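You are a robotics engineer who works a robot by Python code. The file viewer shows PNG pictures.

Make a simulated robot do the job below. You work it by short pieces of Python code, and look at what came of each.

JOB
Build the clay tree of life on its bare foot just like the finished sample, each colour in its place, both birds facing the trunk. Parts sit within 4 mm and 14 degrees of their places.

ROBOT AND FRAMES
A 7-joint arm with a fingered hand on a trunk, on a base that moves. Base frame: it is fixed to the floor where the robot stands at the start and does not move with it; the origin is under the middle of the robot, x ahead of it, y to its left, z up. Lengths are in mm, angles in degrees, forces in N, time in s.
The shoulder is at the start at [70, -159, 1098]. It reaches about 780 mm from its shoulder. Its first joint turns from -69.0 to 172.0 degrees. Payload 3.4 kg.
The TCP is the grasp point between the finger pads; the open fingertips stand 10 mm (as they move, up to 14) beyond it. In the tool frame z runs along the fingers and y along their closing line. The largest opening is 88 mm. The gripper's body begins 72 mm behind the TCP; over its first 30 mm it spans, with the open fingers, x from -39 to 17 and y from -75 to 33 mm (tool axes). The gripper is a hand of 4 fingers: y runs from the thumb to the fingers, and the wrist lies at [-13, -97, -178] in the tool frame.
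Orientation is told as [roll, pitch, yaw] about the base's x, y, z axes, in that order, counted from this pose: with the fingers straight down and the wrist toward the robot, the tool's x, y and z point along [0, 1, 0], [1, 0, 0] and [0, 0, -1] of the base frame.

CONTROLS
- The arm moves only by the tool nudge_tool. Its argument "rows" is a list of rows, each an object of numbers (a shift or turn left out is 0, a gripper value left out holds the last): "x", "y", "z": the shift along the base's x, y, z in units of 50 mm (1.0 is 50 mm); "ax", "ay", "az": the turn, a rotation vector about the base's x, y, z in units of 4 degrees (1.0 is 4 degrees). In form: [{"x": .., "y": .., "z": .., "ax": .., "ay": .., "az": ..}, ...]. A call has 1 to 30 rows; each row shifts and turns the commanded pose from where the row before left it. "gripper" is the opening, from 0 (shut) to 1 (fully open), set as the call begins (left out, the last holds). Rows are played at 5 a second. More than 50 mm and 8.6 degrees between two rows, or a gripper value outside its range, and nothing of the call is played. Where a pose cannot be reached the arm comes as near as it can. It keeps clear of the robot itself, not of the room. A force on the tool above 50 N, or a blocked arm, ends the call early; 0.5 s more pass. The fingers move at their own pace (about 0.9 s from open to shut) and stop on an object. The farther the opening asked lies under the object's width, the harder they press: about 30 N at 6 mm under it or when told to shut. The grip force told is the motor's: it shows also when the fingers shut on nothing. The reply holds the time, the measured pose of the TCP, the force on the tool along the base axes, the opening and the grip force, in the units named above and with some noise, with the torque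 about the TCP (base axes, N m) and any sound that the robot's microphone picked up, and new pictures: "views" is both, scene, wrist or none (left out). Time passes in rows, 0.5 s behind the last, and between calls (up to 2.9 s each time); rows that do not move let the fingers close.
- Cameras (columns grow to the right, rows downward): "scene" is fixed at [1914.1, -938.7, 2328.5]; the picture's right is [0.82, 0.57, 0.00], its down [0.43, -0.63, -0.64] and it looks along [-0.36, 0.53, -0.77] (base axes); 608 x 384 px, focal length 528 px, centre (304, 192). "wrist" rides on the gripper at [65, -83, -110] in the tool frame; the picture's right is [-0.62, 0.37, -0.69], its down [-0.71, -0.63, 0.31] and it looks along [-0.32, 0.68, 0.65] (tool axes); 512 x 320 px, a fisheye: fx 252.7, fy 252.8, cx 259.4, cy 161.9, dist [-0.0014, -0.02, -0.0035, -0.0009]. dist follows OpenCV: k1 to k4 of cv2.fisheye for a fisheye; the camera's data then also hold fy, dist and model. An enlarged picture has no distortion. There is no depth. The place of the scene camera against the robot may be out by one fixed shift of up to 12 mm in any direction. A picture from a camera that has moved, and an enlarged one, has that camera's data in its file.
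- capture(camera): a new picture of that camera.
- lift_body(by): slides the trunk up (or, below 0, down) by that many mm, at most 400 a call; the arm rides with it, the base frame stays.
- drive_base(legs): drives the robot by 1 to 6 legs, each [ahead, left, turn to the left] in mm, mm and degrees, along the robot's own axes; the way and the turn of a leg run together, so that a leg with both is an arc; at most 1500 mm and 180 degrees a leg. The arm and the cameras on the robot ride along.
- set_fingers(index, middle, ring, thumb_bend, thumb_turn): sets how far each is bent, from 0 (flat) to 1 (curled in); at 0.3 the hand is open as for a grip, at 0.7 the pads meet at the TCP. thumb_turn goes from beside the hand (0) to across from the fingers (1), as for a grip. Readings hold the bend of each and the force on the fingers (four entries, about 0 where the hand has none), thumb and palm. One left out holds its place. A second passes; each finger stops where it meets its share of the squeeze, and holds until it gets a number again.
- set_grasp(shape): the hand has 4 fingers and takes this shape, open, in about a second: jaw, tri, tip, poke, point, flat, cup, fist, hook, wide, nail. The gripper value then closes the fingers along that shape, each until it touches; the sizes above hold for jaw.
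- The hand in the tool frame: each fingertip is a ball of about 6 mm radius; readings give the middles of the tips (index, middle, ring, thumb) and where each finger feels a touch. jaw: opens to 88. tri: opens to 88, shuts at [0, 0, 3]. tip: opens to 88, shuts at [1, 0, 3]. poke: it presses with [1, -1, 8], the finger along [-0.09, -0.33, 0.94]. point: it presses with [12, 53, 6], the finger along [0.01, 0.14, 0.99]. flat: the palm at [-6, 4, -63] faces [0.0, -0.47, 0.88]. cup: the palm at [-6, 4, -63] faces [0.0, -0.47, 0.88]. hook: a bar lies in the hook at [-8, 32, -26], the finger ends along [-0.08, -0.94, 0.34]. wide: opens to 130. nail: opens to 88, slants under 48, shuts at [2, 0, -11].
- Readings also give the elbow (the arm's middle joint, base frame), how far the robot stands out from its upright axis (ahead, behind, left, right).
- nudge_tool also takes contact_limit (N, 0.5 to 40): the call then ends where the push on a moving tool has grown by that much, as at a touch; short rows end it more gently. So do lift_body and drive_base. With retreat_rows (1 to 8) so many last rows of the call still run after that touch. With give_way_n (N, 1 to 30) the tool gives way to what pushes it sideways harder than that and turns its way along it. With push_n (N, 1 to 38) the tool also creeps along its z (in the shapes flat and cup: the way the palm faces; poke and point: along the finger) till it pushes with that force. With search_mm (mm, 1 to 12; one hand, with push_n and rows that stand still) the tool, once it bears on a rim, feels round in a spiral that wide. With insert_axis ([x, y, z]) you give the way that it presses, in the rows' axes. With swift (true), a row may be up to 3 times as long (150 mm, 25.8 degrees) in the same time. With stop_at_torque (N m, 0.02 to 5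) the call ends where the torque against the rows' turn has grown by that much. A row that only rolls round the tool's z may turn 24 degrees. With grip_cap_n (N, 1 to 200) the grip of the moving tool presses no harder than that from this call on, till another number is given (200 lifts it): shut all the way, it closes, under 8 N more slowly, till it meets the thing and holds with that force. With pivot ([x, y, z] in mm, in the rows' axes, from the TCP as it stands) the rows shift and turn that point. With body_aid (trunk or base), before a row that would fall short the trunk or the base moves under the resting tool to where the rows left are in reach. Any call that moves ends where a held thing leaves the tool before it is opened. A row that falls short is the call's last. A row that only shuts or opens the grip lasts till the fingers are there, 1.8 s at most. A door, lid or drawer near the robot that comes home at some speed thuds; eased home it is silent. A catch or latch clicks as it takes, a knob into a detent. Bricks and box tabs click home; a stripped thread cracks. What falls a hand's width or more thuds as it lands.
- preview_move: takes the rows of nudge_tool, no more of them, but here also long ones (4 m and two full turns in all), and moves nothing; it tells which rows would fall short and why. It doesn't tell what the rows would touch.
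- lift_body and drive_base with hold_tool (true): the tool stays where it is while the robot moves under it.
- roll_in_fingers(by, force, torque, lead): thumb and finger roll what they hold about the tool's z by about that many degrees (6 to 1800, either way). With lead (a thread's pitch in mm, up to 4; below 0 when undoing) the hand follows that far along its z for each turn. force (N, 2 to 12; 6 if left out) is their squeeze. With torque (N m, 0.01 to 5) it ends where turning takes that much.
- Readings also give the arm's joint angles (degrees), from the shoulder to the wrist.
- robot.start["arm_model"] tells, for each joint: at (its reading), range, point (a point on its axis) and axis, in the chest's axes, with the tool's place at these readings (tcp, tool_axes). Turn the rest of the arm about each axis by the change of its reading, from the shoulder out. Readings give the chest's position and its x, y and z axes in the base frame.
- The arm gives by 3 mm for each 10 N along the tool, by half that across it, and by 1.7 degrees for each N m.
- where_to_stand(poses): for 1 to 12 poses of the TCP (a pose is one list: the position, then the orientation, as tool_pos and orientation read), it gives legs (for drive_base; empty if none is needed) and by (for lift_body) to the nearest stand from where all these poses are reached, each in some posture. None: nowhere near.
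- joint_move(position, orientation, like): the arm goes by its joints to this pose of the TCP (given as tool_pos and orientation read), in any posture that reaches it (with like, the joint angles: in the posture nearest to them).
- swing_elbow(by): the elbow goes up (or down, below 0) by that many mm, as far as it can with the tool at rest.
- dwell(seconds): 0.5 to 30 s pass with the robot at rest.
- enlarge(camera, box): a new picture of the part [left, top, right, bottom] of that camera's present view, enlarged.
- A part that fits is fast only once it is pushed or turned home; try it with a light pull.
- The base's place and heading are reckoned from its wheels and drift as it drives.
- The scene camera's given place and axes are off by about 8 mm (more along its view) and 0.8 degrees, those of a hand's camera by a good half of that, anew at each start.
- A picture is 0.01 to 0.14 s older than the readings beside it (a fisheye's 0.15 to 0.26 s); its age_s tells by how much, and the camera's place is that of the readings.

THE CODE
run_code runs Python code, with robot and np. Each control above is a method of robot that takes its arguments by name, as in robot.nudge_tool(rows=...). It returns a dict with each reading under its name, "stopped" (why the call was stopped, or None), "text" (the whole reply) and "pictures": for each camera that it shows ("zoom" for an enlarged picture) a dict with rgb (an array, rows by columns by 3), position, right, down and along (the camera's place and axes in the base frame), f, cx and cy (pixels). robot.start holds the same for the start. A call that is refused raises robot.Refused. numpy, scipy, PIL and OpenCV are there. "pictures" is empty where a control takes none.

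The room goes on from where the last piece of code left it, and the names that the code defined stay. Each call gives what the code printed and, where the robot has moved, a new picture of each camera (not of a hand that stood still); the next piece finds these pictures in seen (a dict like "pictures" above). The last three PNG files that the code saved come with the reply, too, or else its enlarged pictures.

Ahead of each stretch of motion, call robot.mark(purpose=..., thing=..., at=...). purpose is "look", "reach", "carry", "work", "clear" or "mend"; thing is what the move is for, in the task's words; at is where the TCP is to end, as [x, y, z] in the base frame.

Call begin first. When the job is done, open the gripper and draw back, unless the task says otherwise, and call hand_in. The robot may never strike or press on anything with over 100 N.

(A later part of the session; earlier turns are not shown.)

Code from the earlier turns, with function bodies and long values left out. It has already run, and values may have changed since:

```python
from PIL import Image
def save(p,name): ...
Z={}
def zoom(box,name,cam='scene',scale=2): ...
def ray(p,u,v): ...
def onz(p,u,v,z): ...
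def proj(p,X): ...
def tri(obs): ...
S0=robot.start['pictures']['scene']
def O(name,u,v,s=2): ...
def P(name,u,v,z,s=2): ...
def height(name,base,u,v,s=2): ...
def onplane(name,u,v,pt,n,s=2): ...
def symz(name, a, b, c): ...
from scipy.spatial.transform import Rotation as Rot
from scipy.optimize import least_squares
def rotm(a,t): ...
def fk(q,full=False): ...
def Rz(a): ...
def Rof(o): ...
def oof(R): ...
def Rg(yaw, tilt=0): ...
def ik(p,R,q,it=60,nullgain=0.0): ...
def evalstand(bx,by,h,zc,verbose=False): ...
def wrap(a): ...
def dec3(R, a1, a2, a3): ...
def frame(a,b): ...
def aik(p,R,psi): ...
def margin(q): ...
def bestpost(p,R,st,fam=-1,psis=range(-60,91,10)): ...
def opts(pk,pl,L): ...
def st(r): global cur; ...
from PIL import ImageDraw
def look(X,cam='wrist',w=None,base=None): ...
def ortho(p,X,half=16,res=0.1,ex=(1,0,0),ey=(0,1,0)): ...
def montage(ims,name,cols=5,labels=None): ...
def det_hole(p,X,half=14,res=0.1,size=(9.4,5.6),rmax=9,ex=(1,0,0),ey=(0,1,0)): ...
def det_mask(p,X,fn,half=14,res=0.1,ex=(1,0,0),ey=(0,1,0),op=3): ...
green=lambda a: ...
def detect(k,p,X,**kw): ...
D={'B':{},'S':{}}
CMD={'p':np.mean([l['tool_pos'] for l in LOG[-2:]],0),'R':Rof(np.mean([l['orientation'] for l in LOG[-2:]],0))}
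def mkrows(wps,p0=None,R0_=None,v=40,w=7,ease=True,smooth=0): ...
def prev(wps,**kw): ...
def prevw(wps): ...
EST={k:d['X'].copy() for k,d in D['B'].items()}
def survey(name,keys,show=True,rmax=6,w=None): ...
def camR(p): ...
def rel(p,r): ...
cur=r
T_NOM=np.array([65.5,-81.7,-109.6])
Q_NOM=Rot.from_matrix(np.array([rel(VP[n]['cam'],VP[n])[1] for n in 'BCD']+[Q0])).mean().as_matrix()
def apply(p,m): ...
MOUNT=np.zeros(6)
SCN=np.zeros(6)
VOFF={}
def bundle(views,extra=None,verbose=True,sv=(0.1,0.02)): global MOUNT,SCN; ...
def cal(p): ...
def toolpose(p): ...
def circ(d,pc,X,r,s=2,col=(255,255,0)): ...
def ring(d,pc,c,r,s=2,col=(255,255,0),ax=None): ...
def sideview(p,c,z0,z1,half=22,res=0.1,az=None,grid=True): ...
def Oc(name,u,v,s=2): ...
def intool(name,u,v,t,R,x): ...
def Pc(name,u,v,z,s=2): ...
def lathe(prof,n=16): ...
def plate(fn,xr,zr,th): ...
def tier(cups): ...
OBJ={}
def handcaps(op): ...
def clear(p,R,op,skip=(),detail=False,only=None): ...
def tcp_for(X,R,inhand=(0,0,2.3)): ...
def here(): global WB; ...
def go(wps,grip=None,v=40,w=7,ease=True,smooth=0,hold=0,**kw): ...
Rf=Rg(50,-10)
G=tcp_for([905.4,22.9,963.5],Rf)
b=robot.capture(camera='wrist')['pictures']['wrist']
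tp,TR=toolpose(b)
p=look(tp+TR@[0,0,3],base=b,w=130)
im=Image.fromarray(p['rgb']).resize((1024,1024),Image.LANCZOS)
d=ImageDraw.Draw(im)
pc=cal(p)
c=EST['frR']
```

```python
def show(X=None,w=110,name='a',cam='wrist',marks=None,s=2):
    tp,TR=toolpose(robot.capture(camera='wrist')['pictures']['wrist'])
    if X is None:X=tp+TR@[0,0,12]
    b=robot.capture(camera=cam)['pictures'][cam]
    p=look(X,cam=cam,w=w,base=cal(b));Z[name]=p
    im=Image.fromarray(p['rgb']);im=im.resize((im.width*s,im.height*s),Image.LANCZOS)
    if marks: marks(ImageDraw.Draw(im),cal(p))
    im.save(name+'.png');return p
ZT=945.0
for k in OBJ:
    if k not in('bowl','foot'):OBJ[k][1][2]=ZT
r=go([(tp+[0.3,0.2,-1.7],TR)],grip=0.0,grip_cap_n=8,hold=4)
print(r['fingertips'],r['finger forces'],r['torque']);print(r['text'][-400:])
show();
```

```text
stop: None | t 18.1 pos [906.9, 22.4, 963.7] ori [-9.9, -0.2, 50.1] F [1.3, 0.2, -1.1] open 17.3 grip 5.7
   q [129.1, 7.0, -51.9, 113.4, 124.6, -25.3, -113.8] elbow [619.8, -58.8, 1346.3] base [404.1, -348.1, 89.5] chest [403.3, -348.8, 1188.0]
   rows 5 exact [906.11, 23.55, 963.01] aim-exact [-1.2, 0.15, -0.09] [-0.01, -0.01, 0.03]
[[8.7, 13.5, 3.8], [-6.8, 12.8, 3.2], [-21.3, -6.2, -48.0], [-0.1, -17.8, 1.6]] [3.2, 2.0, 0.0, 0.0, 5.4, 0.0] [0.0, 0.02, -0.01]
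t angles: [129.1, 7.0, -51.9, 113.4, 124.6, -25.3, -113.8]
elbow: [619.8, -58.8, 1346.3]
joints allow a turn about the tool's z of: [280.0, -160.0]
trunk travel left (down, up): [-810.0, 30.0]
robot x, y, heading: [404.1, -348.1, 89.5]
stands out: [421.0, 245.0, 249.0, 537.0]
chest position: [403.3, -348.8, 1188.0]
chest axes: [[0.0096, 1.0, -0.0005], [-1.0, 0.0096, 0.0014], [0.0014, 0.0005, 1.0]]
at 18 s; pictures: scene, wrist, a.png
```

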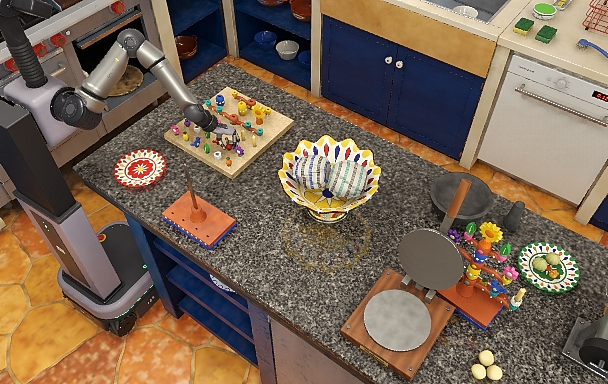

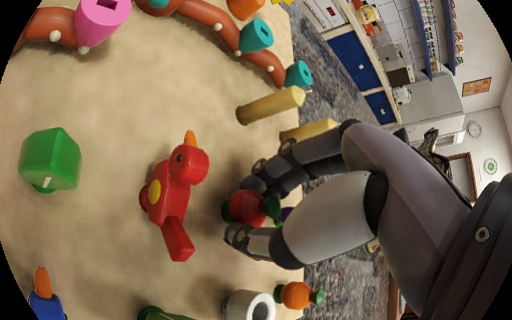

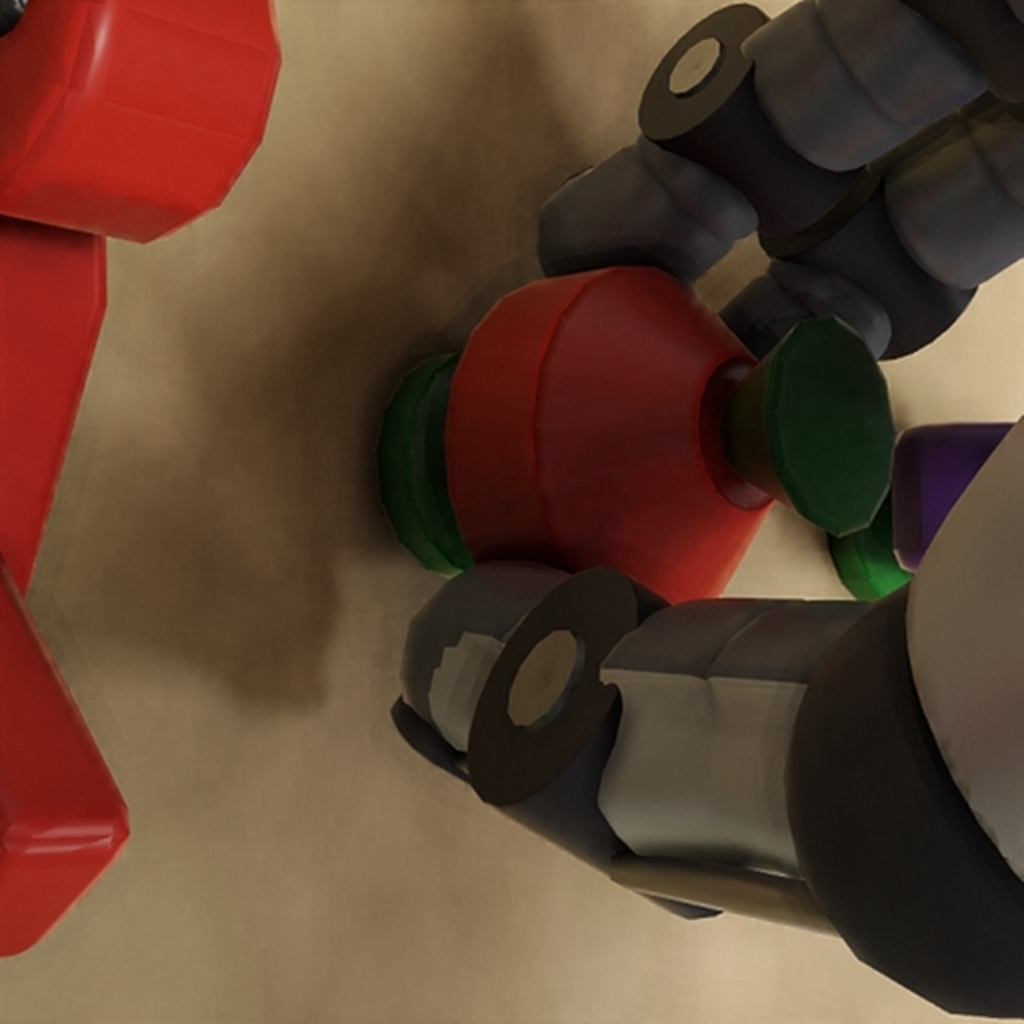

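```python
robot.mark(purpose='carry',thing='red fruit',at=[942,-322,972])
tp,TR=here();PICK=(tp.copy(),TR.copy())
r=go([(tp+[0,0,16],TR),(tp+[0,0,60],TR)],v=16,hold=2)
print(r['fingertips'],r['finger forces'],r['torque'])
show(name='a');tp,TR=here();show(tp-[0,0,15],w=50,name='b',cam='scene');
```

```text
stop: None | t 19.6 pos [906.2, 23.5, 1024.0] ori [-9.9, -0.2, 50.1] F [-0.3, -0.9, 0.5] open 18.2 grip 5.7
   q [146.1, 8.7, -50.9, 114.3, 100.4, -13.9, -100.6] elbow [627.0, -112.1, 1402.2] base [404.1, -348.1, 89.6] chest [403.9, -348.0, 1186.4]
   rows 7 exact [905.78, 23.75, 1023.56] aim-exact [0.33, -0.2, -0.54] [0.02, -0.08, -0.02]
[[8.7, 13.5, 3.8], [-6.8, 12.8, 3.2], [-20.9, -4.6, -54.0], [-0.1, -17.8, 1.6]] [3.4, 2.1, 0.0, 0.0, 5.4, 0.1] [-0.02, 0.0, -0.02]
at 20 s; pictures: scene, wrist, a.png, b.png
```

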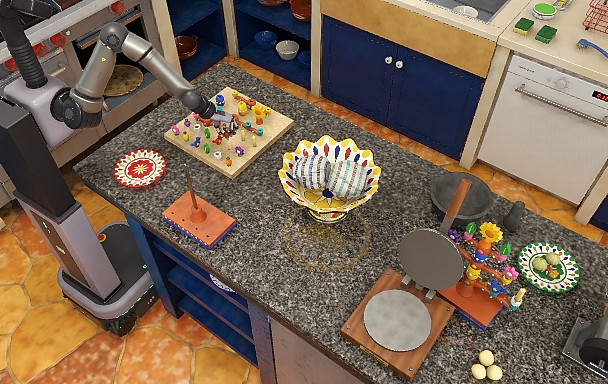

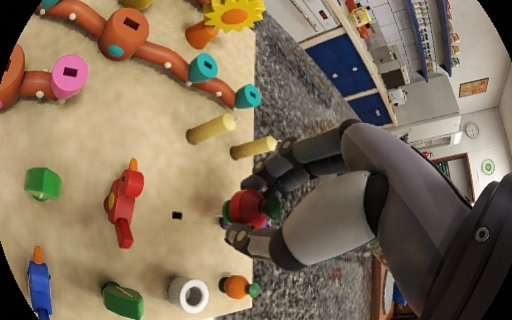

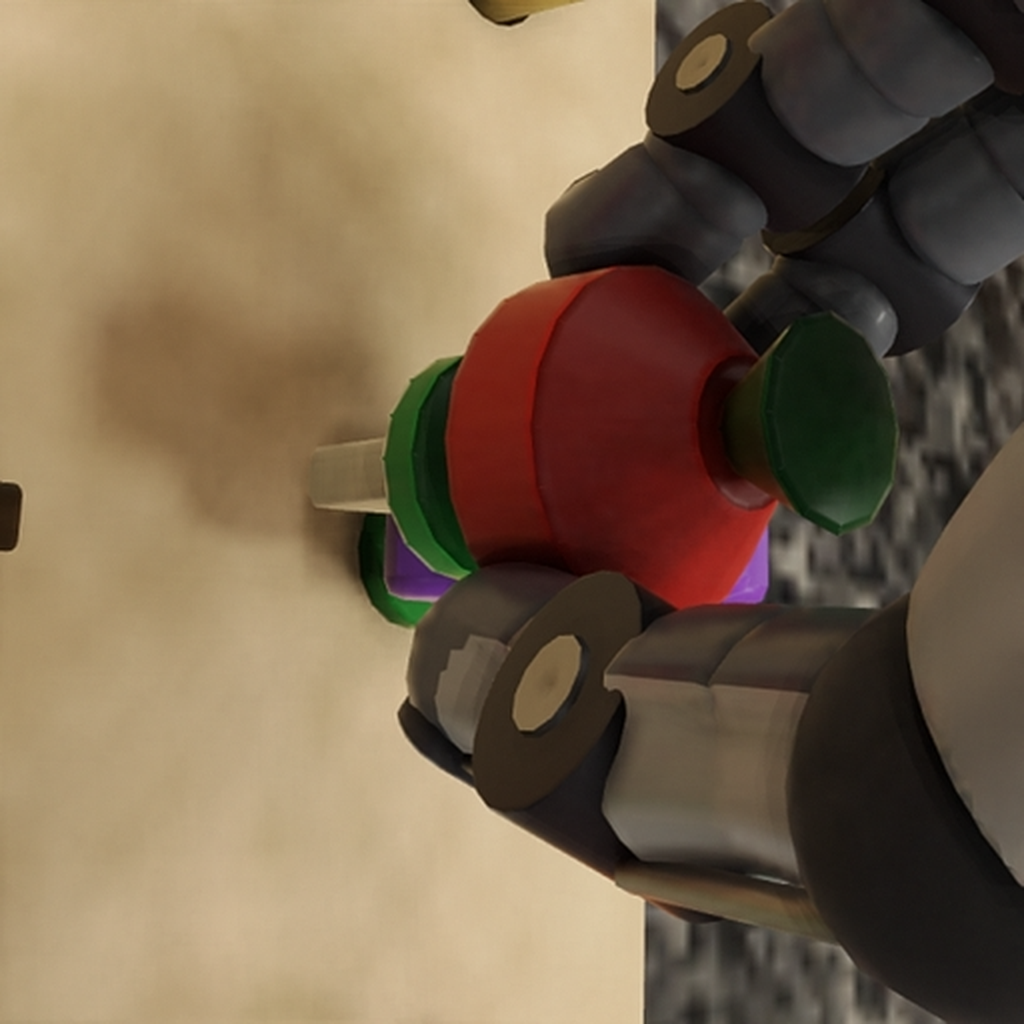

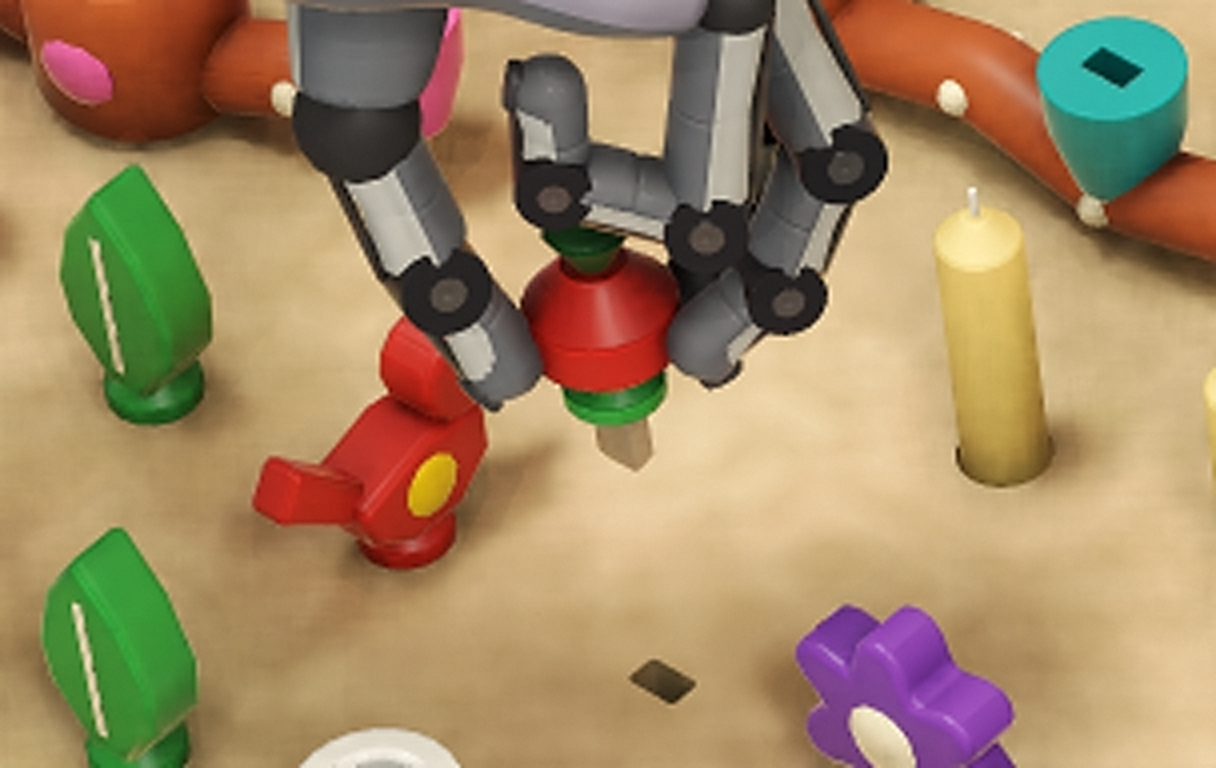

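```python
EST['t_frR']=np.array([905.5,23.4,ZT])
survey('F',['pinkE','tealE','tealEE','tealH','t_frR'],show=False)
pS=look(EST['t_frR'],cam='scene',w=60,base=cal(S0));d=det_hole(cal(pS),EST['t_frR']);d['p']=pS;D['S']['t_frR']=d;print(d['X'],d['ang'],d['dims'])
bundle(['B','C','D','E','F','S'])
tp,TR=here()
def gridim(p,c,half,name,s=6):
    u,v=proj(cal(p),c);u0,v0=int(u-half),int(v-half)
    im=Image.fromarray(p['rgb']).crop((u0,v0,u0+2*half,v0+2*half)).resize((2*half*s,2*half*s),Image.BICUBIC);q=dict(p);q['cx']=(p['cx']-u0+0.5)*s-0.5;q['cy']=(p['cy']-v0+0.5)*s-0.5;q['f']=p['f']*s;q['rgb']=np.array(im);Z[name]=q;im.save(name+'.png');return q
gridim(look(tp-[0,0,25],w=60),tp-[0,0,25],130,'a',4);gridim(Z['b'],tp-[0,0,12],80,'b',6);
```

```text
taken  [789.3, 14.3, 1120.1]
pinkE [0.5 0.8 0. ] 6.9 [9.2 5.5]
tealE [1.7 1.2 0. ] -4.6 [9.2 5.4]
tealEE [2.3 0.9 0. ] -4.4 [9.2 5.4]
tealH [0.9 1.3 0. ] -4.6 [13.   7.9]
t_frR [ 1.  -0.6  0. ] -4.2 [9.7 6.1]
[906.2  23.1 945. ] -4.0835042013388545 [9.6 6.1]
mount [-1.07, 1.53, 3.87, 0.33, -0.25, -0.02] sd [0.38, 0.47, 0.54, 0.12, 0.06, 0.12]
scene [-30.18, 17.4, -24.36, 0.23, 0.48, 1.05]
B rms 0.05 max 0.08 [0.04, -0.02, -0.02, -0.01, 0.01, 0.01]
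C rms 0.05 max 0.09 [-0.36, 0.51, 0.31, -0.03, -0.13, -0.16]
D rms 0.06 max 0.14 [-0.04, 0.09, -0.18, -0.02, -0.01, 0.01]
E rms 0.08 max 0.10 [0.59, -0.14, 0.02, 0.02, 0.03, 0.01]
F rms 0.10 max 0.15 [-0.65, 0.05, 0.17, 0.0, -0.03, -0.04]
S rms 0.10 max 0.19 [0.0]
beadB [717.  204.3 986.9] [0.7 0.7 0.7]
beadY [827.4 206.8 999.9] [0.7 0.6 0.7]
frO [955.  -39.8 980. ] [0.5 0.4 0.7]
frP [691.7  36.  981.9] [10.1  6.9 27.4]
frR [904.9  23.7 977.9] [0.4 0.4 0.9]
frY [739.2 -25.7 984.8] [0.5 0.5 1.4]
h1 [ 941.6 -321.6  957.4] [ 8.2  5.6 11.7]
h2 [ 991.2 -324.4  957.4] [ 7.8  5.6 11.7]
h3 [1050.8 -327.8  957.4] [ 7.3  5.6 11.7]
h4 [1100.4 -330.6  957.4] [ 6.9  5.6 11.7]
pinkE [798.1  93.1 978.9] [0.4 0.5 0.7]
pinkH [748.5  86.9 975. ] [0.4 0.6 0.7]
pinkW [698.9  80.8 978.9] [0.4 0.7 0.7]
t_frR [905.1  23.1 945.1] [0.4 0.4 0.7]
tealE [903.2 145.1 979. ] [0.6 0.5 0.6]
tealEE [963.1 140.5 979. ] [0.6 0.6 0.6]
tealH [828.4 150.8 975. ] [0.5 0.5 0.7]
tealW [753.7 156.4 979. ] [0.6 0.6 0.7]
tealWW [693.9 160.9 979. ] [0.6 0.7 0.7]
yelE [919.4 254.  979. ] [0.9 0.7 0.7]
yelH [831.4 259.8 974.9] [0.8 0.6 0.7]
yelW [743.7 265.3 978.9] [0.8 0.7 0.7]
at 20 s; pictures: a.png, b.png
```

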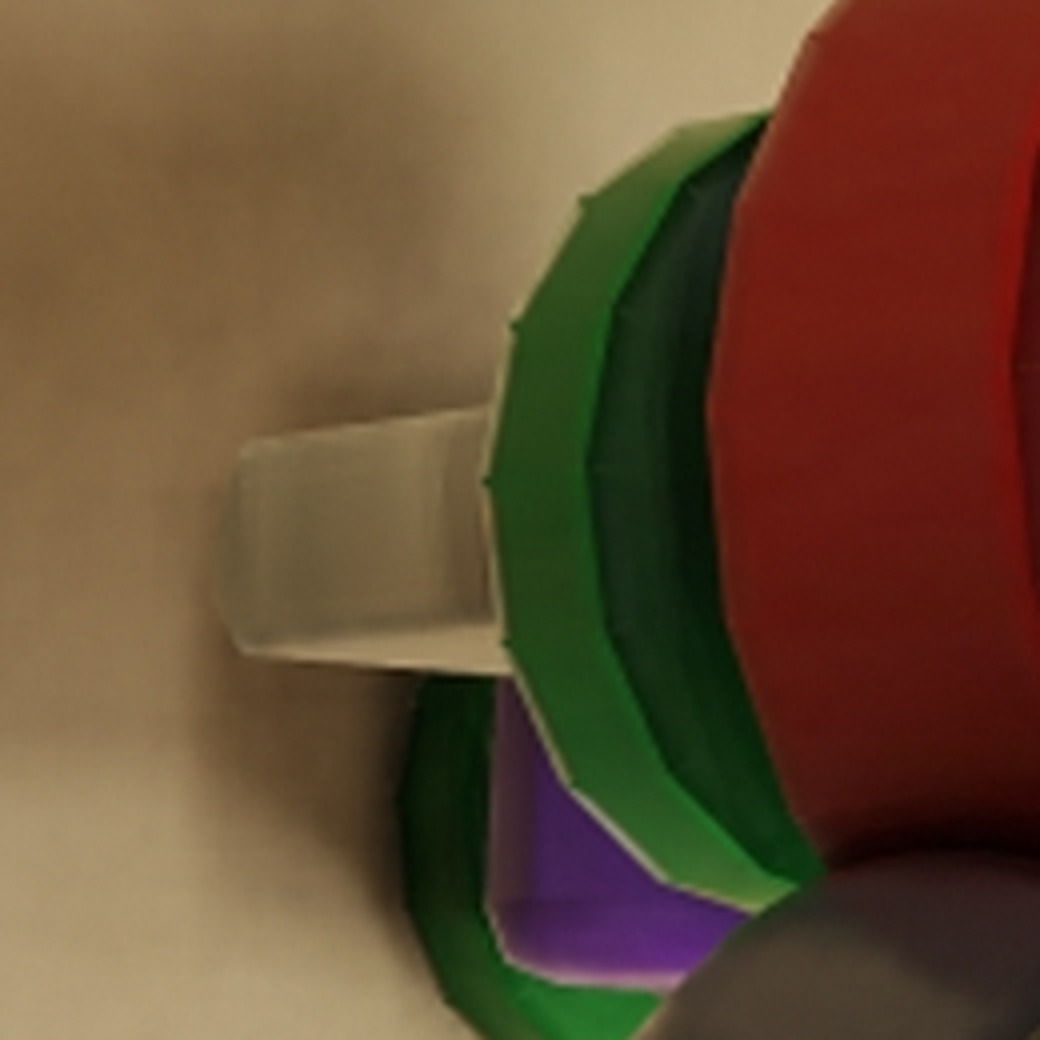

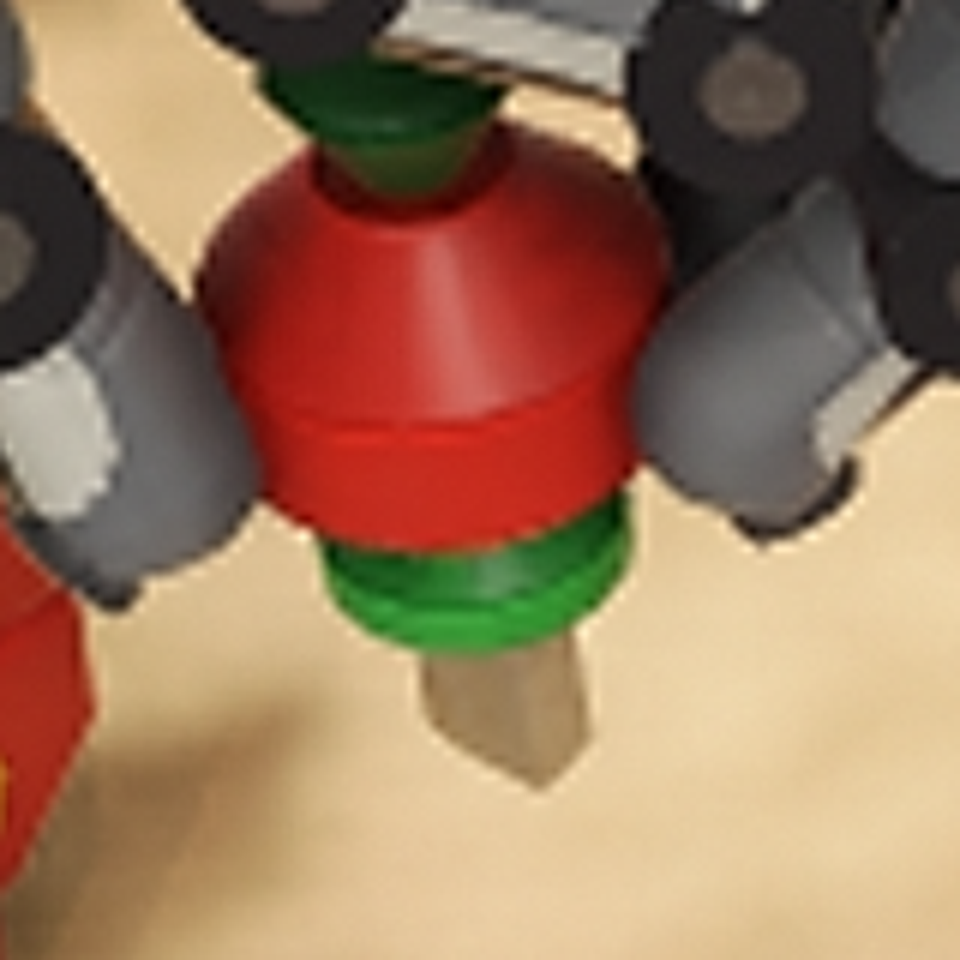

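```python
VSIG={'C':(1.2,0.3)};SV=(0.5,0.1)
bundle(['B','C','D','E','F','S'],sv=SV)
def calv(p,v): return apply(cal(p),VOFF[v])
pa=calv(Z['a'],'F');pb=cal(Z['b'])
print('peg SW corner',tri([(pa,246,652),(pb,428,722)]))
def pegpts(tip,R,L=14,root=(8.2,4.6),end=(6.4,3.2),tap=6):
    out=[]
    for z,(a,b) in[(0,end),(tap,root),(L,root)]:
        out.append(np.array([tip+R@[sx*a/2,sy*b/2,z] for sx,sy in[(-1,-1),(1,-1),(1,1),(-1,1),(-1,-1)]]))
    return out
def drawpeg(d,pc,tip,R,s=1,col=(0,255,255),**kw):
    Q=pegpts(tip,R,**kw);f=lambda X:[tuple(x) for x in (proj(pc,X)+.5)*s-.5]
    for q in Q:d.line(f(q),fill=col)
    for i in range(4):d.line(f(np.array([q[i] for q in Q])),fill=col)
# collar bottom rim points, fitted as a circle with free centre
ca=[(684,127),(584,201),(514,325),(487,481),(506,644),(571,790),(665,882)];cbb=[(325,575),(355,615),(410,645),(470,655),(540,645),(600,608),(633,555)]
def rimres(x,obs):
    out=[];ax=np.array([x[4],x[5],1.]) if len(x)>4 else np.array([0,0,1.]);ax/=np.linalg.norm(ax)
    for p,pts in obs:
        for u,v in pts:
            o,d=ray(p,u,v);X=o+d*((x[:3]-o)@ax)/(d@ax);out.append(np.linalg.norm(X-x[:3])-x[3])
    return np.array(out)
s=least_squares(rimres,[905,23,1005,8],args=([(pa,ca),(pb,cbb)],));print('collar',s.x,s.fun)
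pw=look(tp+[0,0,8],w=70);d=det_mask(calv(pw,'F'),[905,23,tp[2]+15],lambda a:(a[...,1]>a[...,0]*1.5)&(a[...,1]>a[...,2]*1.1),half=10);print('cap at z',d['X'],d['dims'])
print('tp',tp,cur['tool_pos'],'pick',PICK[0])
```

```text
mount [-0.88, 1.14, 3.65, 0.45, -0.28, -0.18] sd [1.1, 1.04, 1.38, 0.2, 0.12, 0.2]
scene [-24.61, 14.88, -20.6, 0.21, 0.32, 0.89]
B rms 0.04 max 0.08 [0.03, -0.05, 0.08, -0.03, 0.01, 0.02]
C rms 0.04 max 0.06 [-0.4, 0.52, 0.32, -0.04, -0.17, -0.14]
D rms 0.04 max 0.06 [-0.16, 0.04, -0.39, -0.05, -0.05, 0.04]
E rms 0.02 max 0.03 [0.73, -0.16, 0.04, 0.05, 0.09, 0.02]
F rms 0.03 max 0.04 [-0.45, 0.11, 0.29, 0.06, -0.03, -0.08]
S rms 0.10 max 0.12 [0.0]
beadB [716.4 203.7 987.7] [1.6 1.4 1.6]
beadY [ 826.6  206.7 1000.7] [1.4 1.4 1.6]
frO [954.9 -39.1 980.7] [1.1 1.1 1.6]
frP [691.4  35.9 982.1] [10.2  7.  27.4]
frR [904.6  24.2 978.4] [1.1 1.  1.7]
frY [739.2 -25.7 985.1] [1.1 1.1 2. ]
h1 [ 942.4 -320.2  958. ] [ 8.4  5.7 11.8]
h2 [ 991.8 -322.8  958. ] [ 8.   5.8 11.8]
h3 [1051.5 -325.9  958. ] [ 7.5  5.8 11.8]
h4 [1101.  -328.6  958. ] [ 7.1  5.8 11.8]
pinkE [797.8  93.  979.8] [1.1 1.1 1.6]
pinkH [748.2  86.7 975.8] [1.2 1.1 1.6]
pinkW [698.7  80.4 979.8] [1.3 1.2 1.6]
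t_frR [904.9  23.7 946.1] [1.  1.1 1.6]
tealE [902.5 145.4 979.8] [1.2 1.3 1.6]
tealEE [962.3 141.1 979.8] [1.2 1.4 1.6]
tealH [827.8 150.8 975.8] [1.2 1.2 1.6]
tealW [753.1 156.1 979.8] [1.4 1.2 1.6]
tealWW [693.5 160.4 979.8] [1.5 1.3 1.6]
yelE [918.2 254.2 979.8] [1.6 1.6 1.6]
yelH [830.4 259.6 975.8] [1.6 1.5 1.6]
yelW [742.9 264.8 979.8] [1.7 1.5 1.6]
peg SW corner (array([900.9,  22.1, 995.3]), [0.21, 0.21])
collar [ 904.    24.5 1007.1    7.7] [-0.2 -0.2 -0.   0.1  0.2  0.3  0.4 -0.1 -0.4 -0.4 -0.2  0.1  0.1  0.2]
cap at z [ 903.7   25.  1038.6] [13.6 11.3]
tp [ 905.8   23.7 1023.6] [906.2, 23.5, 1024.0] pick [906.1  23.5 963. ]
at 20 s; pictures: 194_zoom.png
```

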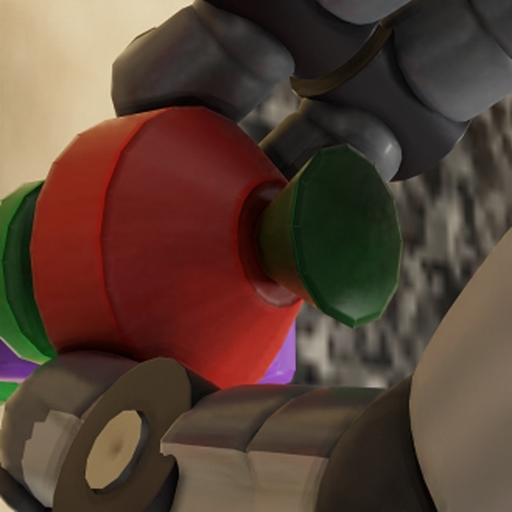

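```python
def hold_set(tip,Rpart,pc):
    # store the held part's pose relative to the (calibrated) wrist camera
    global HOLD
    Rc=camR(pc);HOLD=dict(t=Rc.T@(np.array(tip)-pc['position']),R=Rc.T@Rpart)
def held(pc): Rc=camR(pc);return pc['position']+Rc@HOLD['t'],Rc@HOLD['R']
def aim(tipT,RpartT=None,pc=None):
    # tool pose that brings the held part to the given pose
    tp,TR=here();pc=pc or cal(WB);t,Rp=held(pc)
    dR=np.eye(3) if RpartT is None else RpartT@Rp.T
    return np.array(tipT,float)+dR@(tp-t),dR@TR
def Rpart(yaw,ax=(0,0,1)):
    ax=np.array(ax,float);ax/=np.linalg.norm(ax);c=np.cross([0,0,1],ax);return Rot.from_rotvec(c).as_matrix()@Rz(yaw)
hold_set([904.2,23.8,995.2],Rpart(-4.1,[-0.5,1.2,43]),pa)
T,R=aim(EST['h1']+[0,0,42],Rz(-3));print(T,oof(R))
mid=np.array([915,-60,1045.])
for a in np.linspace(0,1,5):print(clear(mid*(1-a)+T*a,R,20,['frR']))
r=go([(mid,R),(T+[-5,40,12],R),(T,R)],hold=2,smooth=1)
survey('G',['h1','h2','h3','h4'],rmax=10)
show(EST['h1']+[30,20,20],w=200);
```

```text
[ 944.2 -320.9 1027.8] [-8.4 -0.9 51.3]
(np.float64(55.9), 'frO')
(np.float64(74.9), 'frO')
(np.float64(72.3), 'foot')
(np.float64(50.0), 'foot')
(np.float64(38.4), 'foot')
stop: None | t 22.6 pos [941.7, -319.2, 1027.9] ori [-8.4, -0.8, 51.4] F [0.3, 0.6, 0.3] open 18.1 grip 6.2
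   q [151.9, 34.6, -110.2, 122.6, 95.2, -67.0, -140.3] elbow [745.8, -190.8, 1382.8] base [404.1, -348.1, 89.5] chest [404.0, -350.0, 1188.6]
   rows 12 exact [942.67, -318.67, 1027.75] aim-exact [1.57, -2.19, 0.04] [0.05, -0.21, -0.1]
taken  [828.0, -333.3, 1125.8]
h1 [-13.9   1.5   0. ] -2.8 [8.8 5.3]
at 23 s; pictures: scene, wrist, m.png, a.png
```

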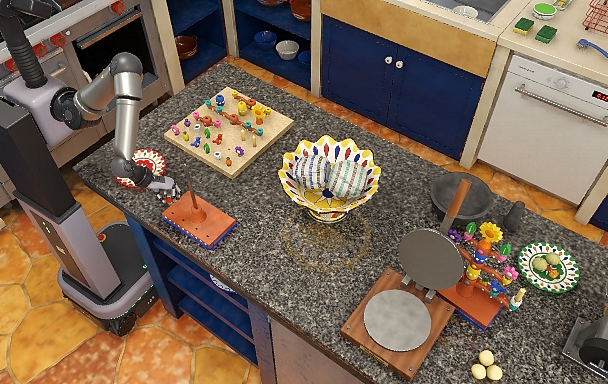

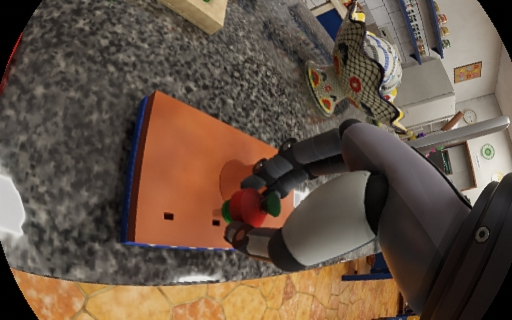

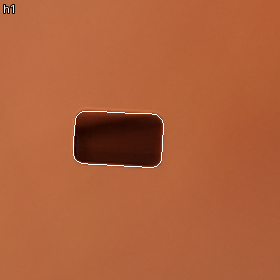

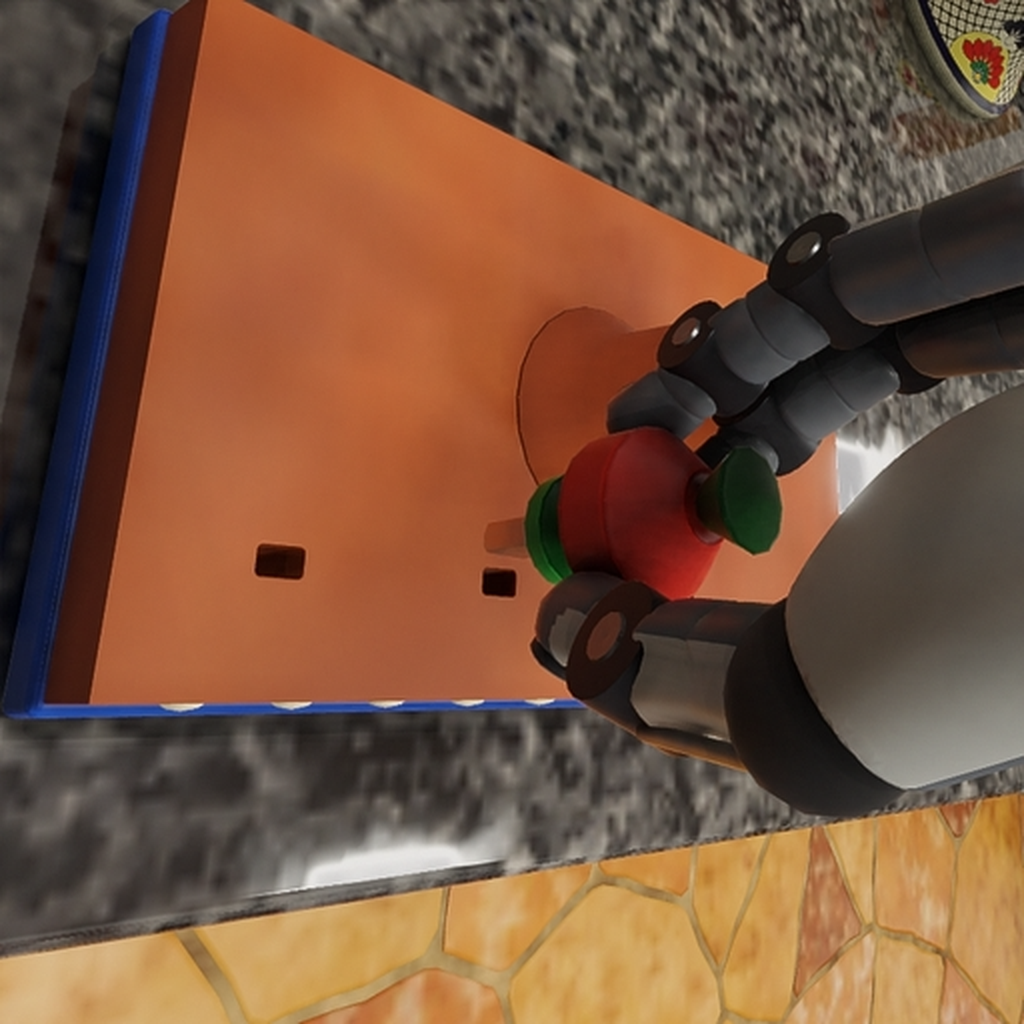

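```python
for k in['h1','h2','h3','h4']:EST[k]=onz(cal(D['S'][k]['p']),*D['S'][k]['uv'],951)+[-13,-3,0]*np.array([0.5,0.5,0])
survey('G',['h1','h2'],rmax=9)
bundle(['B','C','D','E','F','G','S'],sv=SV,verbose=False)
for k in['h1','h2','h3','h4']:print(k,EST[k])
print(MOUNT.round(2),SCN.round(2),VOFF['G'].round(2))
Z['wr']=robot.enlarge(camera='wrist',box=[452,90,512,150])['pictures']['zoom'];Image.fromarray(Z['wr']['rgb']).resize((1024,1024),Image.LANCZOS).save('wr.png')
tp,TR=here();show(tp-[0,0,35],w=70,name='b',cam='scene');
```

```text
taken  [828.0, -333.3, 1125.8]
h1 [1.8 0.2 0. ] -3.2 [9.2 5.5]
h2 [1.5 0.1 0. ] -2.8 [9.2 5.5]
h1 [ 934.  -317.3  948.5]
h2 [ 984.2 -320.3  948.6]
h3 [1044.3 -323.7  948.5]
h4 [1094.3 -326.6  948.5]
[-1.1  0.7  3.2  0.3 -0.2  0. ] [-32.1  17.3 -28.1   0.2   0.5   1.1] [ 0.1 -0.2  0.2  0.   0.   0. ]
at 23 s; pictures: m.png, wr.png, b.png
```

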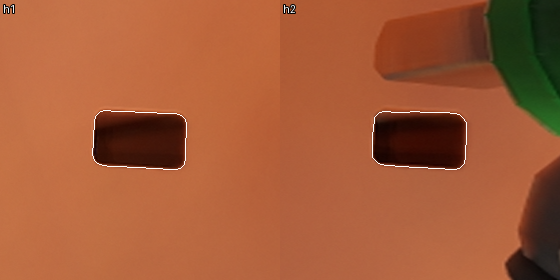

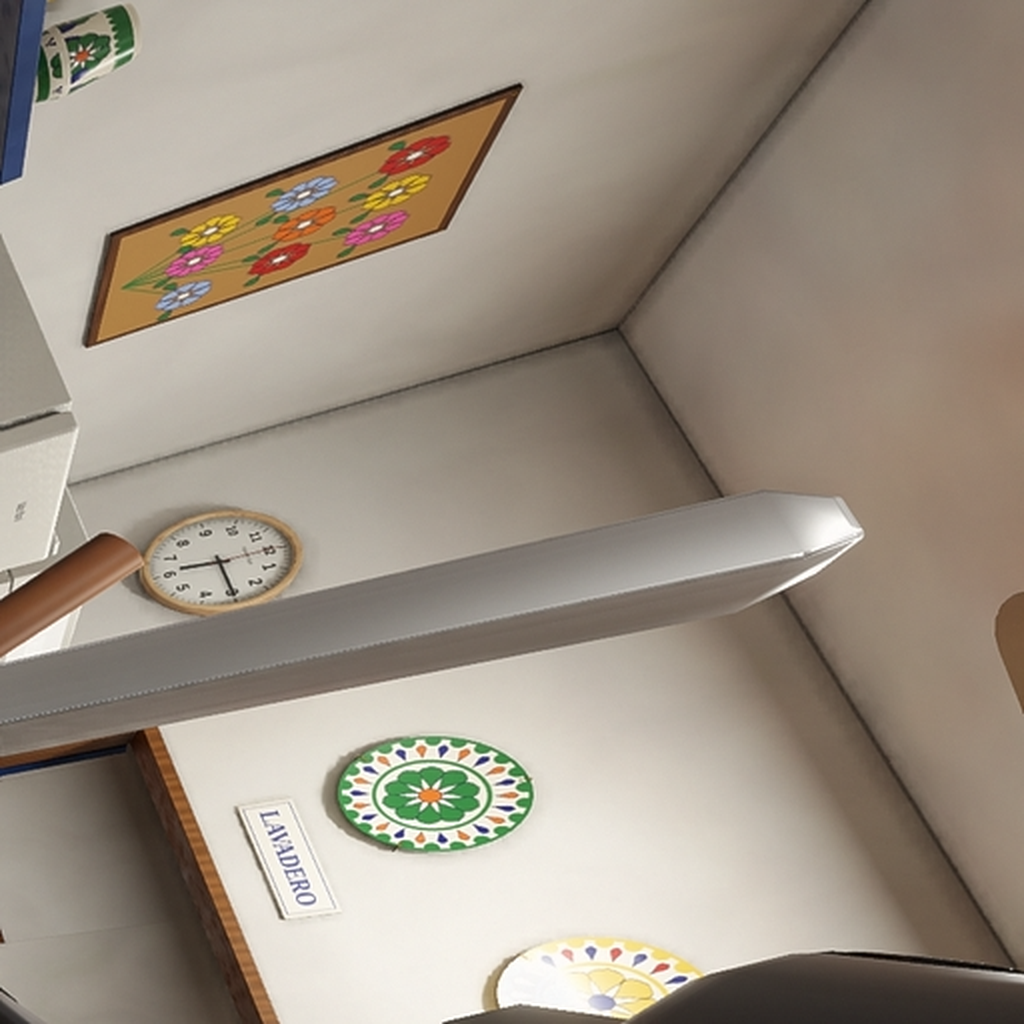

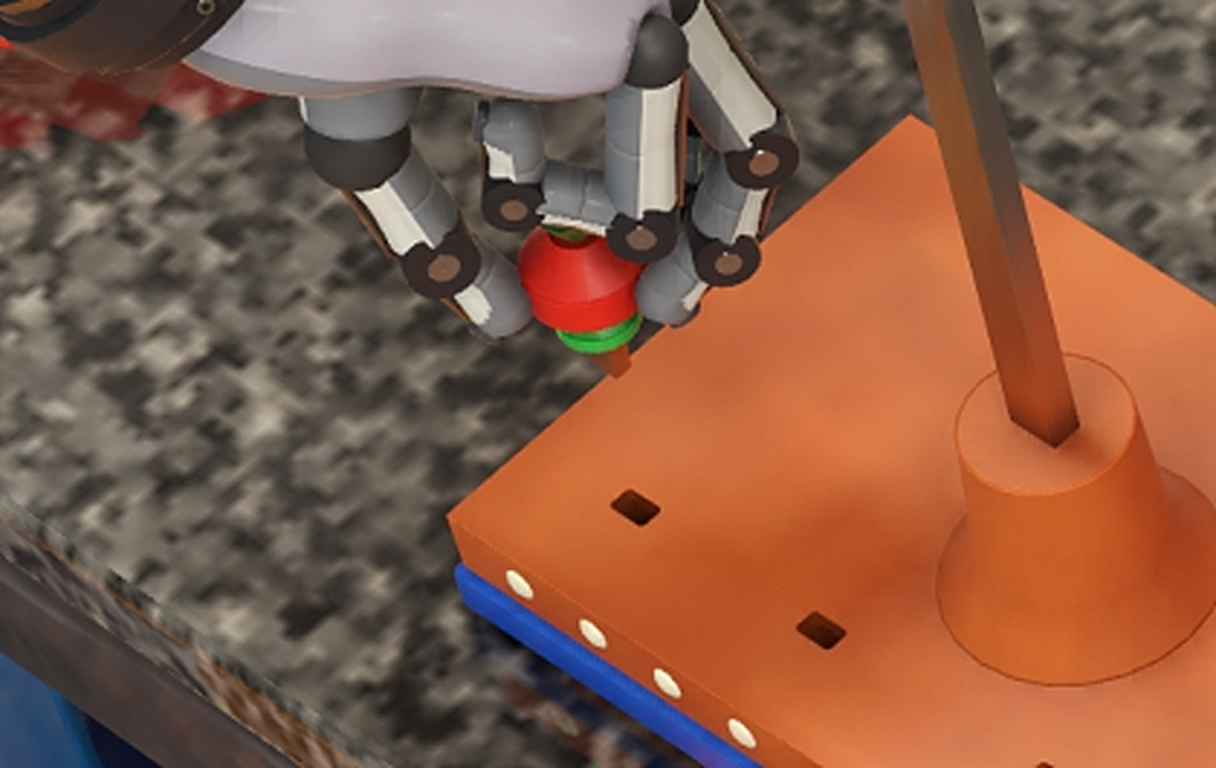

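```python
def addobs(view,k,name,u,v,s=2):
    p,a,b=O(name,u,v,s);D[view][k]=dict(p=p,uv=np.array([a,b]))
X,e=tri([(calv(Z['wr'],'G'),*O('wr',862,533)[1:]),Oc('r1',484,86)]);print(X,e);EST['rodSW']=X
X2,e=tri([(calv(Z['wr'],'G'),*O('wr',838,497)[1:]),Oc('r1',505,67)]);print(X2,e)
print([Pc('r1',*uv,X[2]) for uv in[(484,86),(505,67),(541,89),(521,107)]])
print('rod base',[Pc('r2',*uv,996.5) for uv in[(843,74),(908,117),(944,85)]],'cone',Pc('f1',594,459,948.5))
FA=-3.3
T,R=aim(EST['h1']+[0,0,3],Rz(FA))
r=go([(T+[0,0,15],R),(T,R)],v=20,hold=3)
def check(hole,ang=FA,size=(9.1,5.5),name='chk',peg=None,ws=60):
    tp,TR=here();pc=cal(WB);t,Rp=held(pc);ims=[]
    for cam in('wrist','scene'):
        p=look((t+hole)/2+[0,0,3],cam=cam,w=60 if cam=='wrist' else 60,base=pc if cam=='wrist' else cal(S0));pcx=cal(p)
        dist=np.linalg.norm(pcx['position']-t);half=int(16*p['f']/dist*(1.0 if cam=='scene' else 1.15));half=min(half,190);s=max(1,int(round(380/half)))
        q=gridim(p,(t+hole)/2+[0,0,3],half,name+cam[0],s);im=Image.fromarray(q['rgb']);d=ImageDraw.Draw(im);qc=cal(q)
        Q=pegpts(t,Rp,**(peg or dict(L=12,root=(8.2,4.7),end=(6.6,3.9),tap=5)))
        for x in Q[0][:4]:
            u,v=proj(qc,x);d.ellipse([u-3,v-3,u+3,v+3],outline=(0,255,255))
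        for sx in(-1,1):
            for sy in(-1,1):
                u,v=proj(qc,hole+Rz(ang)@[sx*size[0]/2,sy*size[1]/2,0]);d.ellipse([u-3,v-3,u+3,v+3],outline=(255,255,0))
        ims.append(np.array(im))
    montage(ims,name,2);print('tip',t.round(2).tolist(),'hole-tip',(hole-t).round(2).tolist(),'part rpy',Rot.from_matrix(Rp).as_euler('xyz',degrees=True))
import os
check(EST['h1'])
d=det_hole(cal(Z['chkw']),EST['h1'],rmax=4);print(d['X']-EST['h1'],d['dims'])
```

```text
[1012.9 -283.3 1201.4] [0.86, 0.86]
[1013.8 -279.3 1202. ] [0.47, 0.47]
[array([1013.7, -284.2, 1201.4]), array([1013.8, -279.4, 1201.4]), array([1021.5, -279.9, 1201.4]), array([1021.5, -284.4, 1201.4])]
rod base [array([1012.7, -286.1,  996.5]), array([1024.2, -286.9,  996.5]), array([1024.7, -280.5,  996.5])] cone [1017.  -282.6  948.5]
stop: None | t 24.1 pos [938.0, -318.4, 978.7] ori [-8.4, -1.3, 51.4] F [-0.2, -0.6, 4.3] open 18.2 grip 8.3
   q [149.8, 42.1, -104.9, 123.5, 104.2, -67.3, -148.8] elbow [770.2, -195.3, 1352.7] base [404.1, -348.1, 89.6] chest [405.4, -349.0, 1187.8]
   rows 7 exact [938.15, -318.42, 978.22] aim-exact [-1.77, 0.42, 0.74] [-0.28, 0.19, -0.18]
tip [935.9, -317.63, 950.73] hole-tip [-1.86, 0.29, -2.26] part rpy [ 0.3 -0.2 -3.1]
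[-1.1  0.4  0. ] [9.5 7.5]
at 24 s; pictures: scene, wrist, chkw.png, chks.png, chk.png
```

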